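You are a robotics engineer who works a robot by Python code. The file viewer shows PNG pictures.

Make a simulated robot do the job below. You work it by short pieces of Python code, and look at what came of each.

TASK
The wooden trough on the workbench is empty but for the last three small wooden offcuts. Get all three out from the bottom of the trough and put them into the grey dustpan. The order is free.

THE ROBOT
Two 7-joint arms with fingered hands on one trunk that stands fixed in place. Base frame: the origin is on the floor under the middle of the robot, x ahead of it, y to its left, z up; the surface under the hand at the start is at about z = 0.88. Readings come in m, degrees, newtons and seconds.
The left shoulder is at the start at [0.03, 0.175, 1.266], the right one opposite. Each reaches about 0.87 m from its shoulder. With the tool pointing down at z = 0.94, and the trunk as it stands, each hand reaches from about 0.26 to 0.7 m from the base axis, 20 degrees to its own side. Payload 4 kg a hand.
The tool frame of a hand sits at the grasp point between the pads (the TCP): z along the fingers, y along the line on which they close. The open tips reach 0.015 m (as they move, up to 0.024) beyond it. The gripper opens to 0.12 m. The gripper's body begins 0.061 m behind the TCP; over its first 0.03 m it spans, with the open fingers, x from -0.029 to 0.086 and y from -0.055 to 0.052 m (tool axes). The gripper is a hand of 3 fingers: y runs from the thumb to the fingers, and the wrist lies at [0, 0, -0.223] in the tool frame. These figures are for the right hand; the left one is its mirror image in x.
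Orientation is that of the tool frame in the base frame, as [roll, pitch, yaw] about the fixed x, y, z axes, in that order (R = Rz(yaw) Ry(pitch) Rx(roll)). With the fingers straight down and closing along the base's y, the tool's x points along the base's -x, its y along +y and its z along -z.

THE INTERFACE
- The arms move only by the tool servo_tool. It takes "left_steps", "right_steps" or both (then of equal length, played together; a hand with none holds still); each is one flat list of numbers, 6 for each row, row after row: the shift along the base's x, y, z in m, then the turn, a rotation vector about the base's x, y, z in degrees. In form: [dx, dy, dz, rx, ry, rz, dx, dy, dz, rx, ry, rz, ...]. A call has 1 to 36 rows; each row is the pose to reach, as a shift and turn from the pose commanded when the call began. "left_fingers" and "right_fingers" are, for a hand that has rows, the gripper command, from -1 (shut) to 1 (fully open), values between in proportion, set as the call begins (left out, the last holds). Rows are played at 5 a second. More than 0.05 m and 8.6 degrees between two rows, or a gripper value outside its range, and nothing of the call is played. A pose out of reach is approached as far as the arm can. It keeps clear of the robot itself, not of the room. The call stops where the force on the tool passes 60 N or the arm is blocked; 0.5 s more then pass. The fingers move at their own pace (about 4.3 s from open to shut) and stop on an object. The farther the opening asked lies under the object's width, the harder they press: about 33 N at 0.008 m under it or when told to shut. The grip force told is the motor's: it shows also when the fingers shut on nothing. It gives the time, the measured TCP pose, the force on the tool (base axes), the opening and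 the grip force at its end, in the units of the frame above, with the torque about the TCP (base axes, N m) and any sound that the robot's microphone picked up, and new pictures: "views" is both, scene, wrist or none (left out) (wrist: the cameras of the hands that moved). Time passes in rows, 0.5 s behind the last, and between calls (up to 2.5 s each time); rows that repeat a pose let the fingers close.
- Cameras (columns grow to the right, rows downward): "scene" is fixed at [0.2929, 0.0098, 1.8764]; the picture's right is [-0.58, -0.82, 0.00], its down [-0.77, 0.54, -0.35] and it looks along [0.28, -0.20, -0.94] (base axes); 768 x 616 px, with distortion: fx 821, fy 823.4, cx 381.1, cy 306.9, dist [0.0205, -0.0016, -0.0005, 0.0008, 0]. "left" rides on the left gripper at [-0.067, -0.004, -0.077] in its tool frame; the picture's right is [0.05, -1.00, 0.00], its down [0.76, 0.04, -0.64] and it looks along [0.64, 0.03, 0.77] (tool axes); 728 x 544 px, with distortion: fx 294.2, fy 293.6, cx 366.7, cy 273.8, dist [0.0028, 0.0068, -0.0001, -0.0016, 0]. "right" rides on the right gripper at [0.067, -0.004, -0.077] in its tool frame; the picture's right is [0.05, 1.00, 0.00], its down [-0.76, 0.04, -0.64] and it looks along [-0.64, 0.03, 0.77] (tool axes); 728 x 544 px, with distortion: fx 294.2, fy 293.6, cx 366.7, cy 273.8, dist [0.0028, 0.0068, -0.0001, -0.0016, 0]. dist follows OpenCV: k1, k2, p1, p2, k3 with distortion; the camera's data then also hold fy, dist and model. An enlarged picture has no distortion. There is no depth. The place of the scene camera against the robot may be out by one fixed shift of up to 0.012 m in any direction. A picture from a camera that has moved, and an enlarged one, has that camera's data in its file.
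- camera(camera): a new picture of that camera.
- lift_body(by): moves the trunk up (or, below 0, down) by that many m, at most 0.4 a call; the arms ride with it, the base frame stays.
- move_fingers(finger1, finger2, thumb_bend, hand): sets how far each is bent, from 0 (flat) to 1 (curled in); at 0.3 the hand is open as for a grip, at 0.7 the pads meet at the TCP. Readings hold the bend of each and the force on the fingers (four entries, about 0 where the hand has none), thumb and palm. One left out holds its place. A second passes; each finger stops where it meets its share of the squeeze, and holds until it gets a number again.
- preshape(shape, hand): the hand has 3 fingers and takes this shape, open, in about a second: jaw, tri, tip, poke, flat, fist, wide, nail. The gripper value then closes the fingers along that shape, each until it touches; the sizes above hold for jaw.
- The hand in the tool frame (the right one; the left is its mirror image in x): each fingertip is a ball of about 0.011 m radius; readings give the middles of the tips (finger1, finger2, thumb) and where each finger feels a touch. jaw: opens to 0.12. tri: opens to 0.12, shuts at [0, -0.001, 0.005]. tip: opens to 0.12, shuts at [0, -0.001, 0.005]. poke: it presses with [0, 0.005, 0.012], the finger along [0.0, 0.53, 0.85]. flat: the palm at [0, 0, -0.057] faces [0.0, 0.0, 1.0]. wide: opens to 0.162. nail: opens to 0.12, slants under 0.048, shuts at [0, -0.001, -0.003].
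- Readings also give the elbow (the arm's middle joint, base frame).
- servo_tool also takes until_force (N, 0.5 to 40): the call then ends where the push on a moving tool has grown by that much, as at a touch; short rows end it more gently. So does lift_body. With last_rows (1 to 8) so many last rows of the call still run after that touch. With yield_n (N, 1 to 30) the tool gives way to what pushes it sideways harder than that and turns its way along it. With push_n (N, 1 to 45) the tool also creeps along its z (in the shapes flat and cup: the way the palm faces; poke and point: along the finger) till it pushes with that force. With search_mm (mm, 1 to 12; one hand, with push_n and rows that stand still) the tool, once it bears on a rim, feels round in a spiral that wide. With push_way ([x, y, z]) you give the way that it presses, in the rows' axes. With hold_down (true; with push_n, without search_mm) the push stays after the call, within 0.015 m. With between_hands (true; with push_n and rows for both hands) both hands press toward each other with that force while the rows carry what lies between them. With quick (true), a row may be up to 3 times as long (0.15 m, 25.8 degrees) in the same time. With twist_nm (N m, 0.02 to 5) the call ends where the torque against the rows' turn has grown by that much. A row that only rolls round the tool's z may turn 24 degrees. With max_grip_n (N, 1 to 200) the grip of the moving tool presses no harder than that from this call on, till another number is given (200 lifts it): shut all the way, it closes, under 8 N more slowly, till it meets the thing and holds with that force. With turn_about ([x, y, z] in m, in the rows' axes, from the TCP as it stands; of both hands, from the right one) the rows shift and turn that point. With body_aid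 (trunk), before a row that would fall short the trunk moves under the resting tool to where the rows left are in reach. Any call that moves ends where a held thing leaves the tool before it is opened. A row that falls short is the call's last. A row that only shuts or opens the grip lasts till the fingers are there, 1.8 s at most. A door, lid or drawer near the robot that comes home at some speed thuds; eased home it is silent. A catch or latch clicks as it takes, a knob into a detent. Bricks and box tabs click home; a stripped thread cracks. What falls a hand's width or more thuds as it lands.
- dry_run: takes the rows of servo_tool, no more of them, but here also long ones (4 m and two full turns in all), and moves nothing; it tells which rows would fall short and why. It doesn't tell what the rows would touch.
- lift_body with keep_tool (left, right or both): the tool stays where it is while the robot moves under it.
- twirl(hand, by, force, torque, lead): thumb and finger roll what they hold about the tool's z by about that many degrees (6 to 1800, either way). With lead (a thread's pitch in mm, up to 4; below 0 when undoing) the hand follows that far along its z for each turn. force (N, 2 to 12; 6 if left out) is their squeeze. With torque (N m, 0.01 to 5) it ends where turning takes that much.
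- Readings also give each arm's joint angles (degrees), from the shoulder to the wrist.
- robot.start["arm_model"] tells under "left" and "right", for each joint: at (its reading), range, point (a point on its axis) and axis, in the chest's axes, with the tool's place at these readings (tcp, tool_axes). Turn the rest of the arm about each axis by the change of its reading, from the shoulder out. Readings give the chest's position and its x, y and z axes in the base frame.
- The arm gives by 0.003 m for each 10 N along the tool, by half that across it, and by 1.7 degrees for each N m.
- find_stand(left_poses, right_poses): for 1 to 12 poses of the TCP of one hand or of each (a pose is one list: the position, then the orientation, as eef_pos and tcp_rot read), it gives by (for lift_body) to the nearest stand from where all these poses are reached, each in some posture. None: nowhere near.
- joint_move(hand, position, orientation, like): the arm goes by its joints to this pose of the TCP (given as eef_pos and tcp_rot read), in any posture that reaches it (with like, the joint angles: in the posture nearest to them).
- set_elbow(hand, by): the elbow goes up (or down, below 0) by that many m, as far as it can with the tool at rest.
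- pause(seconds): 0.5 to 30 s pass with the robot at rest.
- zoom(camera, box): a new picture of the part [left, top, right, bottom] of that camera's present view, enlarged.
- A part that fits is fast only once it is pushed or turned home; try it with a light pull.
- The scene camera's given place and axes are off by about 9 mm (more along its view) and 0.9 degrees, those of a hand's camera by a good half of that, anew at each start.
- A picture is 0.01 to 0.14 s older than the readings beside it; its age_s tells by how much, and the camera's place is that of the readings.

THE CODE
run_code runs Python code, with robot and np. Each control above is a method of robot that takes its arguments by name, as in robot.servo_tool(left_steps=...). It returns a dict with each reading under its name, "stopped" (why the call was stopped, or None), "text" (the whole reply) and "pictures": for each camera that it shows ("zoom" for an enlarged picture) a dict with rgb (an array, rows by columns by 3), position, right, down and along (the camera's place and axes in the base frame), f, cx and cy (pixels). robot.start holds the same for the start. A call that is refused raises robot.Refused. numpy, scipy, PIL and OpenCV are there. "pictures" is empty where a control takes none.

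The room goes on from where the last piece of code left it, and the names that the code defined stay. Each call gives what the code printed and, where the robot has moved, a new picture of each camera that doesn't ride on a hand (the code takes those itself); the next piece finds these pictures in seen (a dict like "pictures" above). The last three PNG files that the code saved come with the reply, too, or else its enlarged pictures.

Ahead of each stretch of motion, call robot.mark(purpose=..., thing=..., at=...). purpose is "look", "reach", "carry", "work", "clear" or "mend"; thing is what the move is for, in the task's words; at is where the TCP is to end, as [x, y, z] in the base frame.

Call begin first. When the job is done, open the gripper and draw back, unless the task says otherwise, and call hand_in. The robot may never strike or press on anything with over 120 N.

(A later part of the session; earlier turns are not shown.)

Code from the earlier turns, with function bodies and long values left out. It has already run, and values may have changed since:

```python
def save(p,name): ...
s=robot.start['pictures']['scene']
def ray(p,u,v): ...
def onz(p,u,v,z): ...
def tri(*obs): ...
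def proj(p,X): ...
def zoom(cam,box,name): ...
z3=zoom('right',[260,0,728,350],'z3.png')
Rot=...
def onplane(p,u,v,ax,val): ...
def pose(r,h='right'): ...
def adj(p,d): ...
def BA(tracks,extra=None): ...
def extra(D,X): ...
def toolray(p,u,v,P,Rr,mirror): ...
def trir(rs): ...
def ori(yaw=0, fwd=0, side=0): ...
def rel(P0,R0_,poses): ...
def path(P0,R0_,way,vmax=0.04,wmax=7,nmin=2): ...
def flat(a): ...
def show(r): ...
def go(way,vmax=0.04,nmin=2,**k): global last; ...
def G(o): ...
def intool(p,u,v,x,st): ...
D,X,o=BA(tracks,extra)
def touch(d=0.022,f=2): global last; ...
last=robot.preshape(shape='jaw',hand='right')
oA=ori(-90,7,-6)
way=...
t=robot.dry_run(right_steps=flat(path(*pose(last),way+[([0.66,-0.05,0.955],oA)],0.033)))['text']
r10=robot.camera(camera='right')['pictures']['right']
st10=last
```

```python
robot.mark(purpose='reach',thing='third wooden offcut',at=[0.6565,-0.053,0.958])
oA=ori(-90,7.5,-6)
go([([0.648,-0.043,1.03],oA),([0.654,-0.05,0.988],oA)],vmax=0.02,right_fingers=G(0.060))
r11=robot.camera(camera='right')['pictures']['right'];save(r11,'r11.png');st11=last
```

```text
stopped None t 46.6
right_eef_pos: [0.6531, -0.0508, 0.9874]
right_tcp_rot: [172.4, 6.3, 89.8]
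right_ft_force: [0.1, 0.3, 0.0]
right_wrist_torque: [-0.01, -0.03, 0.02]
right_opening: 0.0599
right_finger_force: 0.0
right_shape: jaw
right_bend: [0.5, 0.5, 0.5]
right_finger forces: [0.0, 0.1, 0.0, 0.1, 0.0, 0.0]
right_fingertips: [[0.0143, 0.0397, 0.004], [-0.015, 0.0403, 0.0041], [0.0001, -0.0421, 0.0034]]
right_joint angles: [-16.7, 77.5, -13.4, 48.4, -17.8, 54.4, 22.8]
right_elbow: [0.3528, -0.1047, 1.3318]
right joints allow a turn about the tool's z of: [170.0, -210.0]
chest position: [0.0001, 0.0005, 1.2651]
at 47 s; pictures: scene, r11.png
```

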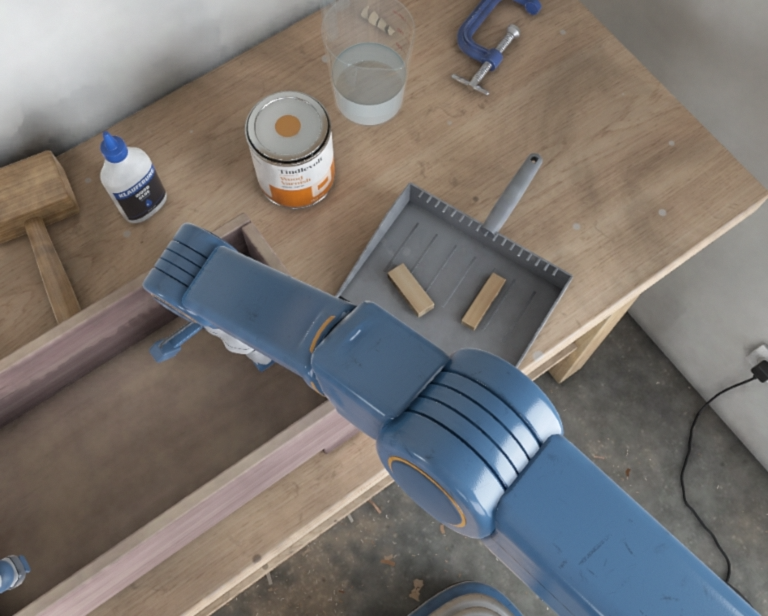

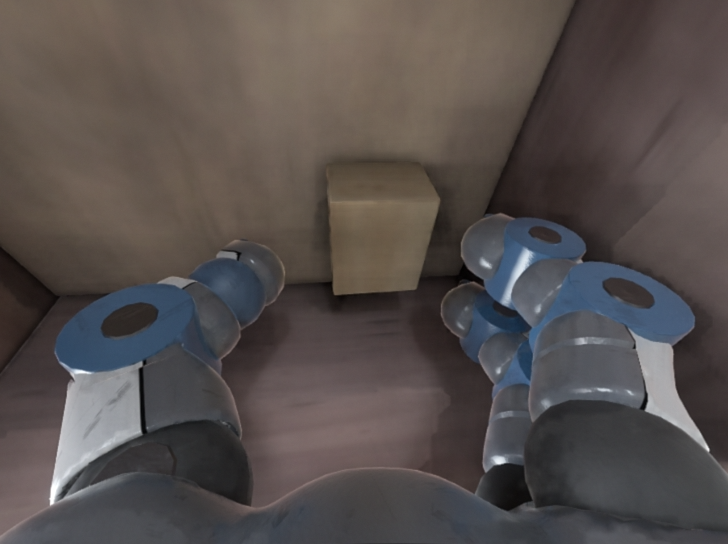

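```python
q=adj(r11,D['r'])
Ac=np.array([onz(q,u,v,0.9637) for u,v in [(329,200),(440,201),(417,289),(334,294)]]);print(Ac,Ac.mean(0))
print('wall',onz(q,487,210,0.9345),onz(q,570,10,0.9345),onz(q,300,283,0.9345))
P,Rr=pose(last);T=np.array([0.6565,-0.0535,0.9565]);d=T-P
assert abs(Ac.mean(0)[0]-0.661)<0.003
last=robot.servo_tool(right_steps=flat([[d[0]*min(1,2*t),d[1]*t,d[2]*t,0,0,0] for t in (0.16,0.32,0.48,0.64,0.78,0.88,0.95,1)]),until_force=3);show(last)
if last['right_eef_pos'][2]<0.9605:
    last=robot.servo_tool(right_steps=[0.]*6,right_fingers=-1,max_grip_n=8);show(last)
save(robot.camera(camera='right')['pictures']['right'],'r12.png')
```

```text
[[ 0.6403 -0.0298  0.9637]
 [ 0.6802 -0.031   0.9637]
 [ 0.6814 -0.0799  0.9637]
 [ 0.6415 -0.0796  0.9637]] [ 0.6609 -0.0551  0.9637]
wall [ 0.7217 -0.0557  0.9345] [0.7203 0.0199 0.9345] [ 0.6238 -0.1028  0.9345]
stopped stopped in row 8 (right hand): the force on the tool changed by as much as was asked; the commanded pose now lies on the row's line, as far along as the tool got t 48.9
right_eef_pos: [0.6565, -0.0518, 0.9598]
right_tcp_rot: [172.4, 6.3, 89.8]
right_ft_force: [0.2, 0.1, 1.0]
right_wrist_torque: [0.01, 0.09, -0.02]
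right_opening: 0.0601
right_finger_force: 0.1
right_shape: jaw
right_bend: [0.5, 0.5, 0.5]
right_finger forces: [0.0, 0.0, 0.0, 0.1, 1.3, 0.1]
right_fingertips: [[0.0143, 0.0397, 0.004], [-0.015, 0.0403, 0.0041], [0.0001, -0.0421, 0.0034]]
right_touch: [-, -, [0.0071, -0.0454, 0.0172]]
right_joint angles: [-15.1, 81.8, -13.3, 44.0, -17.7, 54.1, 22.2]
right_elbow: [0.3572, -0.1045, 1.3066]
right joints allow a turn about the tool's z of: [170.0, -210.0]
chest position: [-0.0001, 0.0004, 1.265]
stopped in row 8 (right hand): the force on the tool changed by as much as was asked; the commanded pose now lies on the row's line, as far along as the tool got
stopped None t 50.7
right_eef_pos: [0.6559, -0.0518, 0.9586]
right_tcp_rot: [172.4, 6.3, 89.8]
right_ft_force: [0.4, -0.8, -0.8]
right_mean force: [-0.05, -0.08, 0.59]
right_wrist_torque: [0.04, 0.0, 0.01]
right_opening: 0.0373
right_finger_force: 7.5
right_shape: jaw
right_bend: [0.57, 0.58, 0.58]
right_finger forces: [2.7, 3.7, 0.0, 0.0, 6.3, 0.0]
right_fingertips: [[0.0144, 0.0304, 0.0052], [-0.0152, 0.0295, 0.0048], [-0.0001, -0.0293, 0.0026]]
right_touch: [[0.0158, 0.0209, 0.0034], [-0.0147, 0.0206, 0.0027], [0.0003, -0.0201, 0.0038]]
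right_joint angles: [-15.1, 81.8, -13.3, 44.1, -17.8, 54.0, 22.3]
right_elbow: [0.3572, -0.1045, 1.3066]
right joints allow a turn about the tool's z of: [170.0, -210.0]
chest position: [0.0001, 0.0004, 1.265]
at 51 s; pictures: scene, r12.png
```

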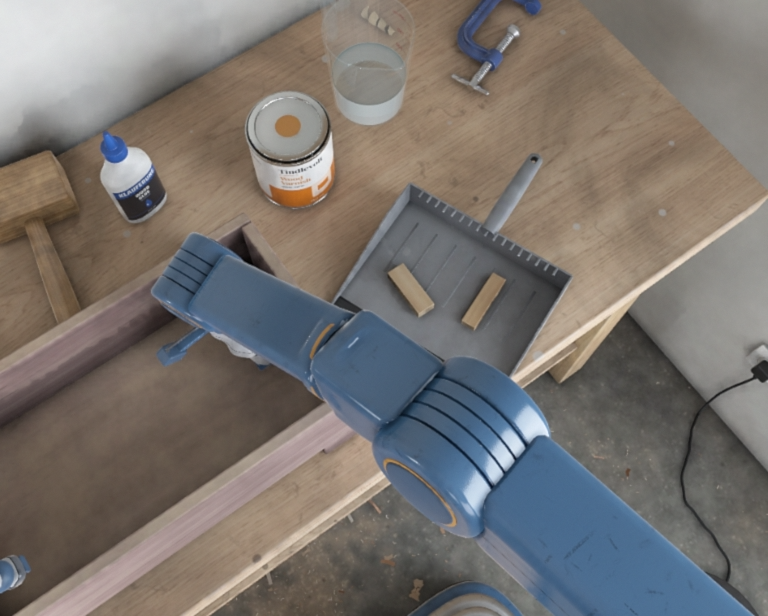

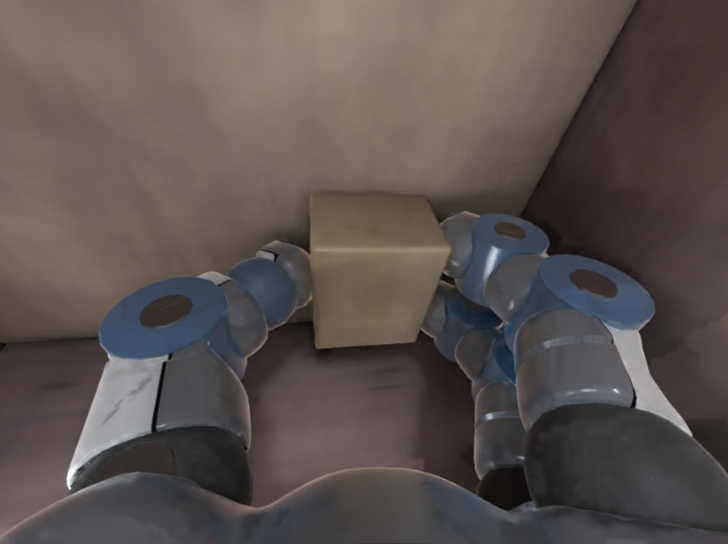

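```python
O=np.array([0.595,-0.379]);U=np.array([0.933,0.36]);Bd=np.array([-0.36,0.933])
def ab(X): return np.array([(X[:2]-O)@U,(X[:2]-O)@Bd])
qs=adj(seen['scene'],D['s'])
Bp=np.array([ab(onz(qs,u,v,0.898)) for u,v in [(388,272),(403,263),(434,304),(419,314)]]);Cp=np.array([ab(onz(qs,u,v,0.894)) for u,v in [(461,321),(493,272),(506,278),(474,327)]])
back=ab(onz(adj(r9,D['r']),330,395,0.883));print(Bp,Cp,back)
T=O+0.029*U+0.054*Bd;print(T)
assert Bp[:,1].min()>0.083 and Cp[:,0].max()<-0.026 and back[1]<0.016
robot.mark(purpose='carry',thing='third wooden offcut, into the grey dustpan',at=[float(T[0]),float(T[1]),0.907])
def oz(a): return Rot.from_euler('z',a,degrees=True)*oA
go([([0.652,-0.048,0.995],oA),([0.642,-0.044,1.075],oA),([0.632,-0.09,1.118],oz(4)),([0.618,-0.20,1.115],oz(12)),([0.605,-0.30,1.05],oz(20)),([*T,0.975],oz(21)),([*T,0.921],oz(21))],vmax=0.03)
if last['stopped'] is None and last['right_opening']>0.03: touch()
save(robot.camera(camera='right')['pictures']['right'],'r13.png')
```

```text
Traceback (most recent call last):
  File "code25", line 6, in <module>
    back=ab(onz(adj(r9,D['r']),330,395,0.883));print(Bp,Cp,back)
                    ^^
NameError: name 'r9' is not defined
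at 51 s; pictures: none, as the robot has not moved
```

```python
back=ab(onz(adj(z3,D['r']),57,120,0.883));print(Bp,Cp,back)
T=O+0.029*U+0.054*Bd;print(T)
assert Bp[:,1].min()>0.083 and Cp[:,0].max()<-0.026 and back[1]<0.016
robot.mark(purpose='carry',thing='third wooden offcut, into the grey dustpan',at=[float(T[0]),float(T[1]),0.907])
def oz(a): return Rot.from_euler('z',a,degrees=True)*oA
go([([0.652,-0.048,0.995],oA),([0.642,-0.044,1.075],oA),([0.632,-0.09,1.118],oz(4)),([0.618,-0.20,1.115],oz(12)),([0.605,-0.30,1.05],oz(20)),([*T,0.975],oz(21)),([*T,0.921],oz(21))],vmax=0.03)
if last['stopped'] is None and last['right_opening']>0.03: touch()
save(robot.camera(camera='right')['pictures']['right'],'r13.png')
```

```text
[[0.0828 0.1127]
 [0.0735 0.0913]
 [0.0093 0.1173]
 [0.018  0.1394]] [[-0.0312  0.1165]
 [-0.0305  0.0357]
 [-0.049   0.0336]
 [-0.0492  0.1143]] [-0.1144  0.0051]
[ 0.6026 -0.3182]
stopped None t 55.6
right_eef_pos: [0.6015, -0.3207, 0.9219]
right_tcp_rot: [172.3, 6.0, 110.9]
right_ft_force: [0.1, 1.0, -0.7]
right_wrist_torque: [0.01, 0.01, 0.0]
right_opening: 0.0371
right_finger_force: 7.8
right_shape: jaw
right_bend: [0.57, 0.58, 0.58]
right_finger forces: [2.7, 3.5, 0.0, 0.0, 6.2, 0.1]
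right_fingertips: [[0.0144, 0.0304, 0.0052], [-0.0152, 0.0295, 0.0048], [-0.0001, -0.0293, 0.0026]]
right_touch: [[0.0155, 0.0208, 0.0033], [-0.0147, 0.0201, 0.0031], [-0.0002, -0.0203, 0.0044]]
right_joint angles: [12.9, 64.0, -8.4, 69.9, -21.7, 32.5, -21.5]
right_elbow: [0.3384, -0.2868, 1.3461]
right joints allow a turn about the tool's z of: [240.0, -170.0]
chest position: [0.0001, 0.0003, 1.2651]
stopped stopped in row 8 (right hand): the force on the tool changed by as much as was asked; the commanded pose now lies on the row's line, as far along as the tool got t 57.7
right_eef_pos: [0.6021, -0.3192, 0.9047]
right_tcp_rot: [172.3, 6.1, 110.9]
right_ft_force: [0.0, 0.8, 1.4]
right_wrist_torque: [-0.01, 0.0, -0.03]
right_opening: 0.0371
right_finger_force: 8.1
right_shape: jaw
right_bend: [0.58, 0.58, 0.58]
right_finger forces: [3.6, 3.0, 0.0, 0.1, 6.5, 0.1]
right_fingertips: [[0.0145, 0.0285, 0.0037], [-0.0152, 0.0295, 0.0048], [-0.0001, -0.0293, 0.0026]]
right_touch: [[0.0157, 0.0219, 0.003], [-0.0147, 0.0202, 0.0041], [0.0002, -0.0198, 0.0042]]
right_joint angles: [13.4, 66.2, -8.5, 68.5, -21.8, 31.7, -21.5]
right_elbow: [0.3379, -0.2846, 1.3324]
right joints allow a turn about the tool's z of: [240.0, -170.0]
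chest position: [-0.0001, 0.0005, 1.265]
stopped in row 8 (right hand): the force on the tool changed by as much as was asked; the commanded pose now lies on the row's line, as far along as the tool got
at 58 s; pictures: scene, r13.png
```

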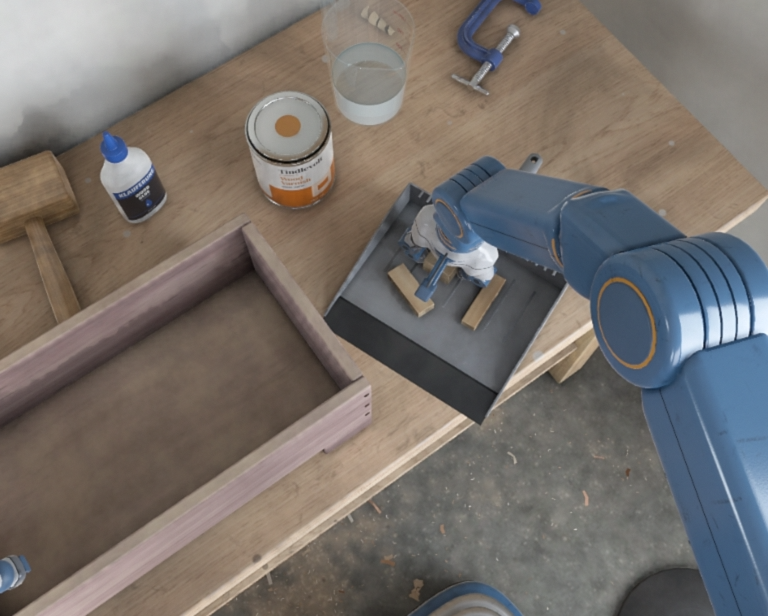

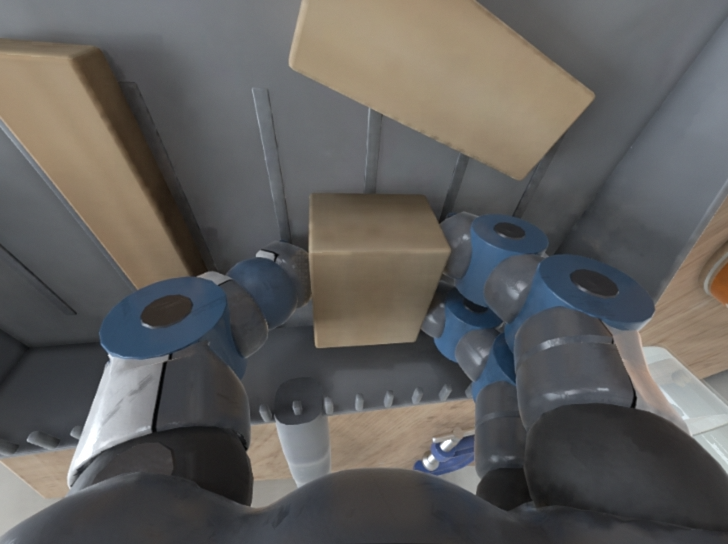

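```python
robot.mark(purpose='clear',thing='third wooden offcut',at=[0.52,-0.38,1.13])
last=robot.servo_tool(right_steps=flat([[0,0,0.001,0,0,0],[0,0,0.002,0,0,0]]),right_fingers=G(0.053));show(last)
assert last['right_opening']>0.046
go([([0.60,-0.319,0.98],oz(21)),([0.575,-0.34,1.07],ori(-69,4,-3)),([0.52,-0.38,1.13],ori(-69,0))],vmax=0.035,right_fingers=1)
zf=zoom('scene',[310,150,600,430],'zf.png')
save({'rgb':np.abs(robot.camera(camera='scene')['pictures']['scene']['rgb'].astype(int)-s['rgb'].astype(int)).clip(0,85)*3},'diff.png')
```

```text
stopped None t 58.5
right_eef_pos: [0.6027, -0.3202, 0.9073]
right_tcp_rot: [172.3, 6.1, 110.9]
right_ft_force: [-0.4, 0.2, 0.0]
right_wrist_torque: [-0.02, -0.01, -0.02]
right_opening: 0.0405
right_finger_force: 0.0
right_shape: jaw
right_bend: [0.56, 0.56, 0.57]
right_finger forces: [0.0, 0.1, 0.0, 0.0, 0.0, 0.1]
right_fingertips: [[0.0143, 0.0316, 0.0051], [-0.0147, 0.0318, 0.0053], [-0.0004, -0.0321, 0.0027]]
right_joint angles: [13.3, 65.9, -8.5, 68.8, -21.8, 31.7, -21.5]
right_elbow: [0.3403, -0.2855, 1.3358]
right joints allow a turn about the tool's z of: [240.0, -170.0]
chest position: [0.0002, 0.0003, 1.265]
Traceback (most recent call last):
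  File "code27", line 4, in <module>
    assert last['right_opening']>0.046
           ^^^^^^^^^^^^^^^^^^^^^^^^^^^
AssertionError
at 59 s; pictures: scene
```

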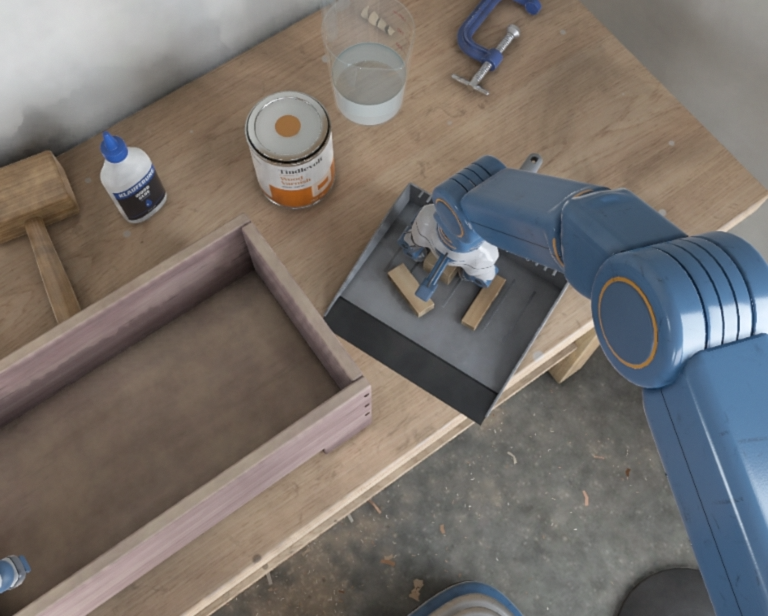

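```python
robot.mark(purpose='clear',thing='third wooden offcut',at=[0.52,-0.38,1.13])
go([([0.60,-0.319,0.98],oz(21)),([0.575,-0.34,1.07],ori(-69,4,-3)),([0.52,-0.38,1.13],ori(-69,0))],vmax=0.04,right_fingers=1)
zf=zoom('scene',[310,150,600,430],'zf.png')
save({'rgb':np.abs(robot.camera(camera='scene')['pictures']['scene']['rgb'].astype(int)-s['rgb'].astype(int)).clip(0,85)*3},'diff.png')
save(robot.camera(camera='right')['pictures']['right'],'r14.png')
```

```text
stopped None t 61.1
right_eef_pos: [0.5181, -0.3794, 1.1305]
right_tcp_rot: [-179.9, -0.3, 111.1]
right_ft_force: [-0.5, -0.5, 0.2]
right_wrist_torque: [0.05, 0.04, 0.0]
right_opening: 0.1191
right_finger_force: 0.1
right_shape: jaw
right_bend: [0.3, 0.3, 0.3]
right_finger forces: [0.0, 0.0, 0.0, 0.1, 0.1, 0.0]
right_fingertips: [[0.0154, 0.0701, 0.0042], [-0.0153, 0.0703, 0.0046], [0.0001, -0.0724, 0.0027]]
right_joint angles: [14.2, 35.5, -6.4, 80.0, -17.6, 59.4, -32.1]
right_elbow: [0.2444, -0.3161, 1.4811]
right joints allow a turn about the tool's z of: [250.0, -160.0]
chest position: [0.0, 0.0002, 1.265]
at 61 s; pictures: scene, zf.png, diff.png, r14.png
```

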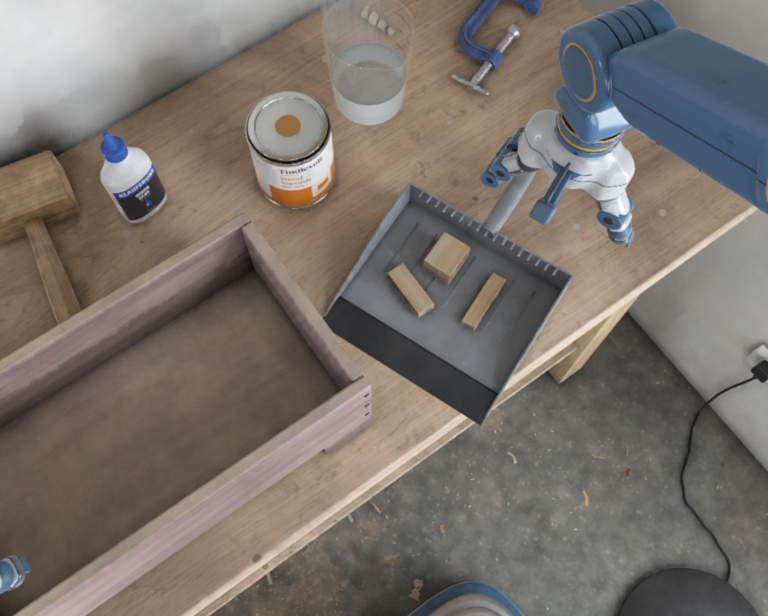

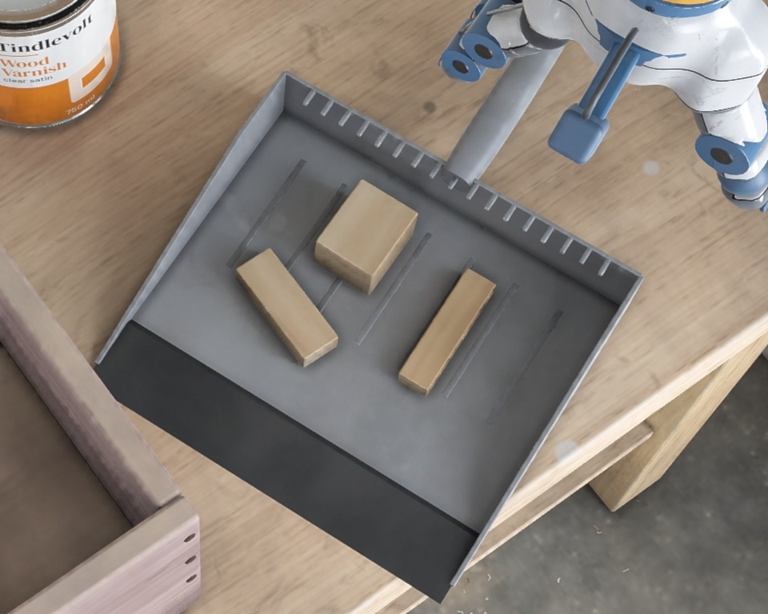

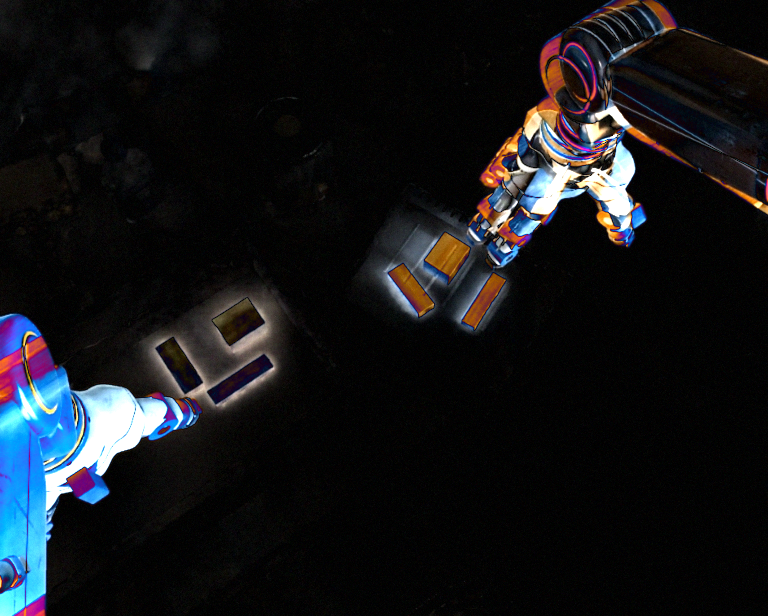

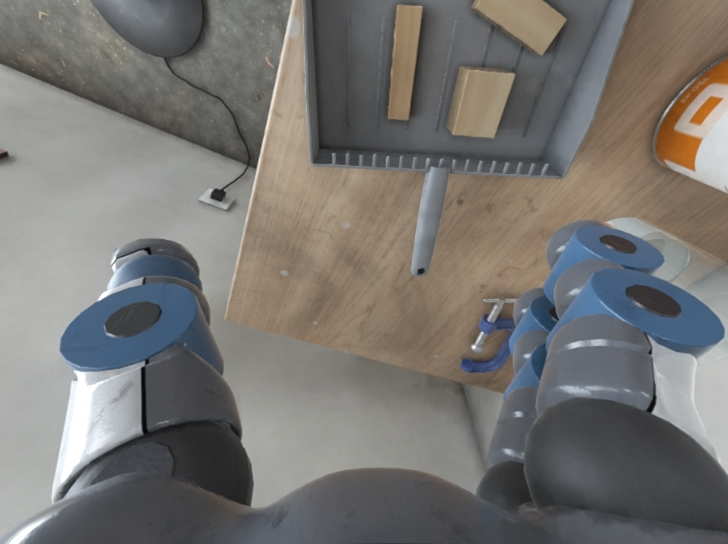

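Request:
hand_in()

```text
Handed in.
```

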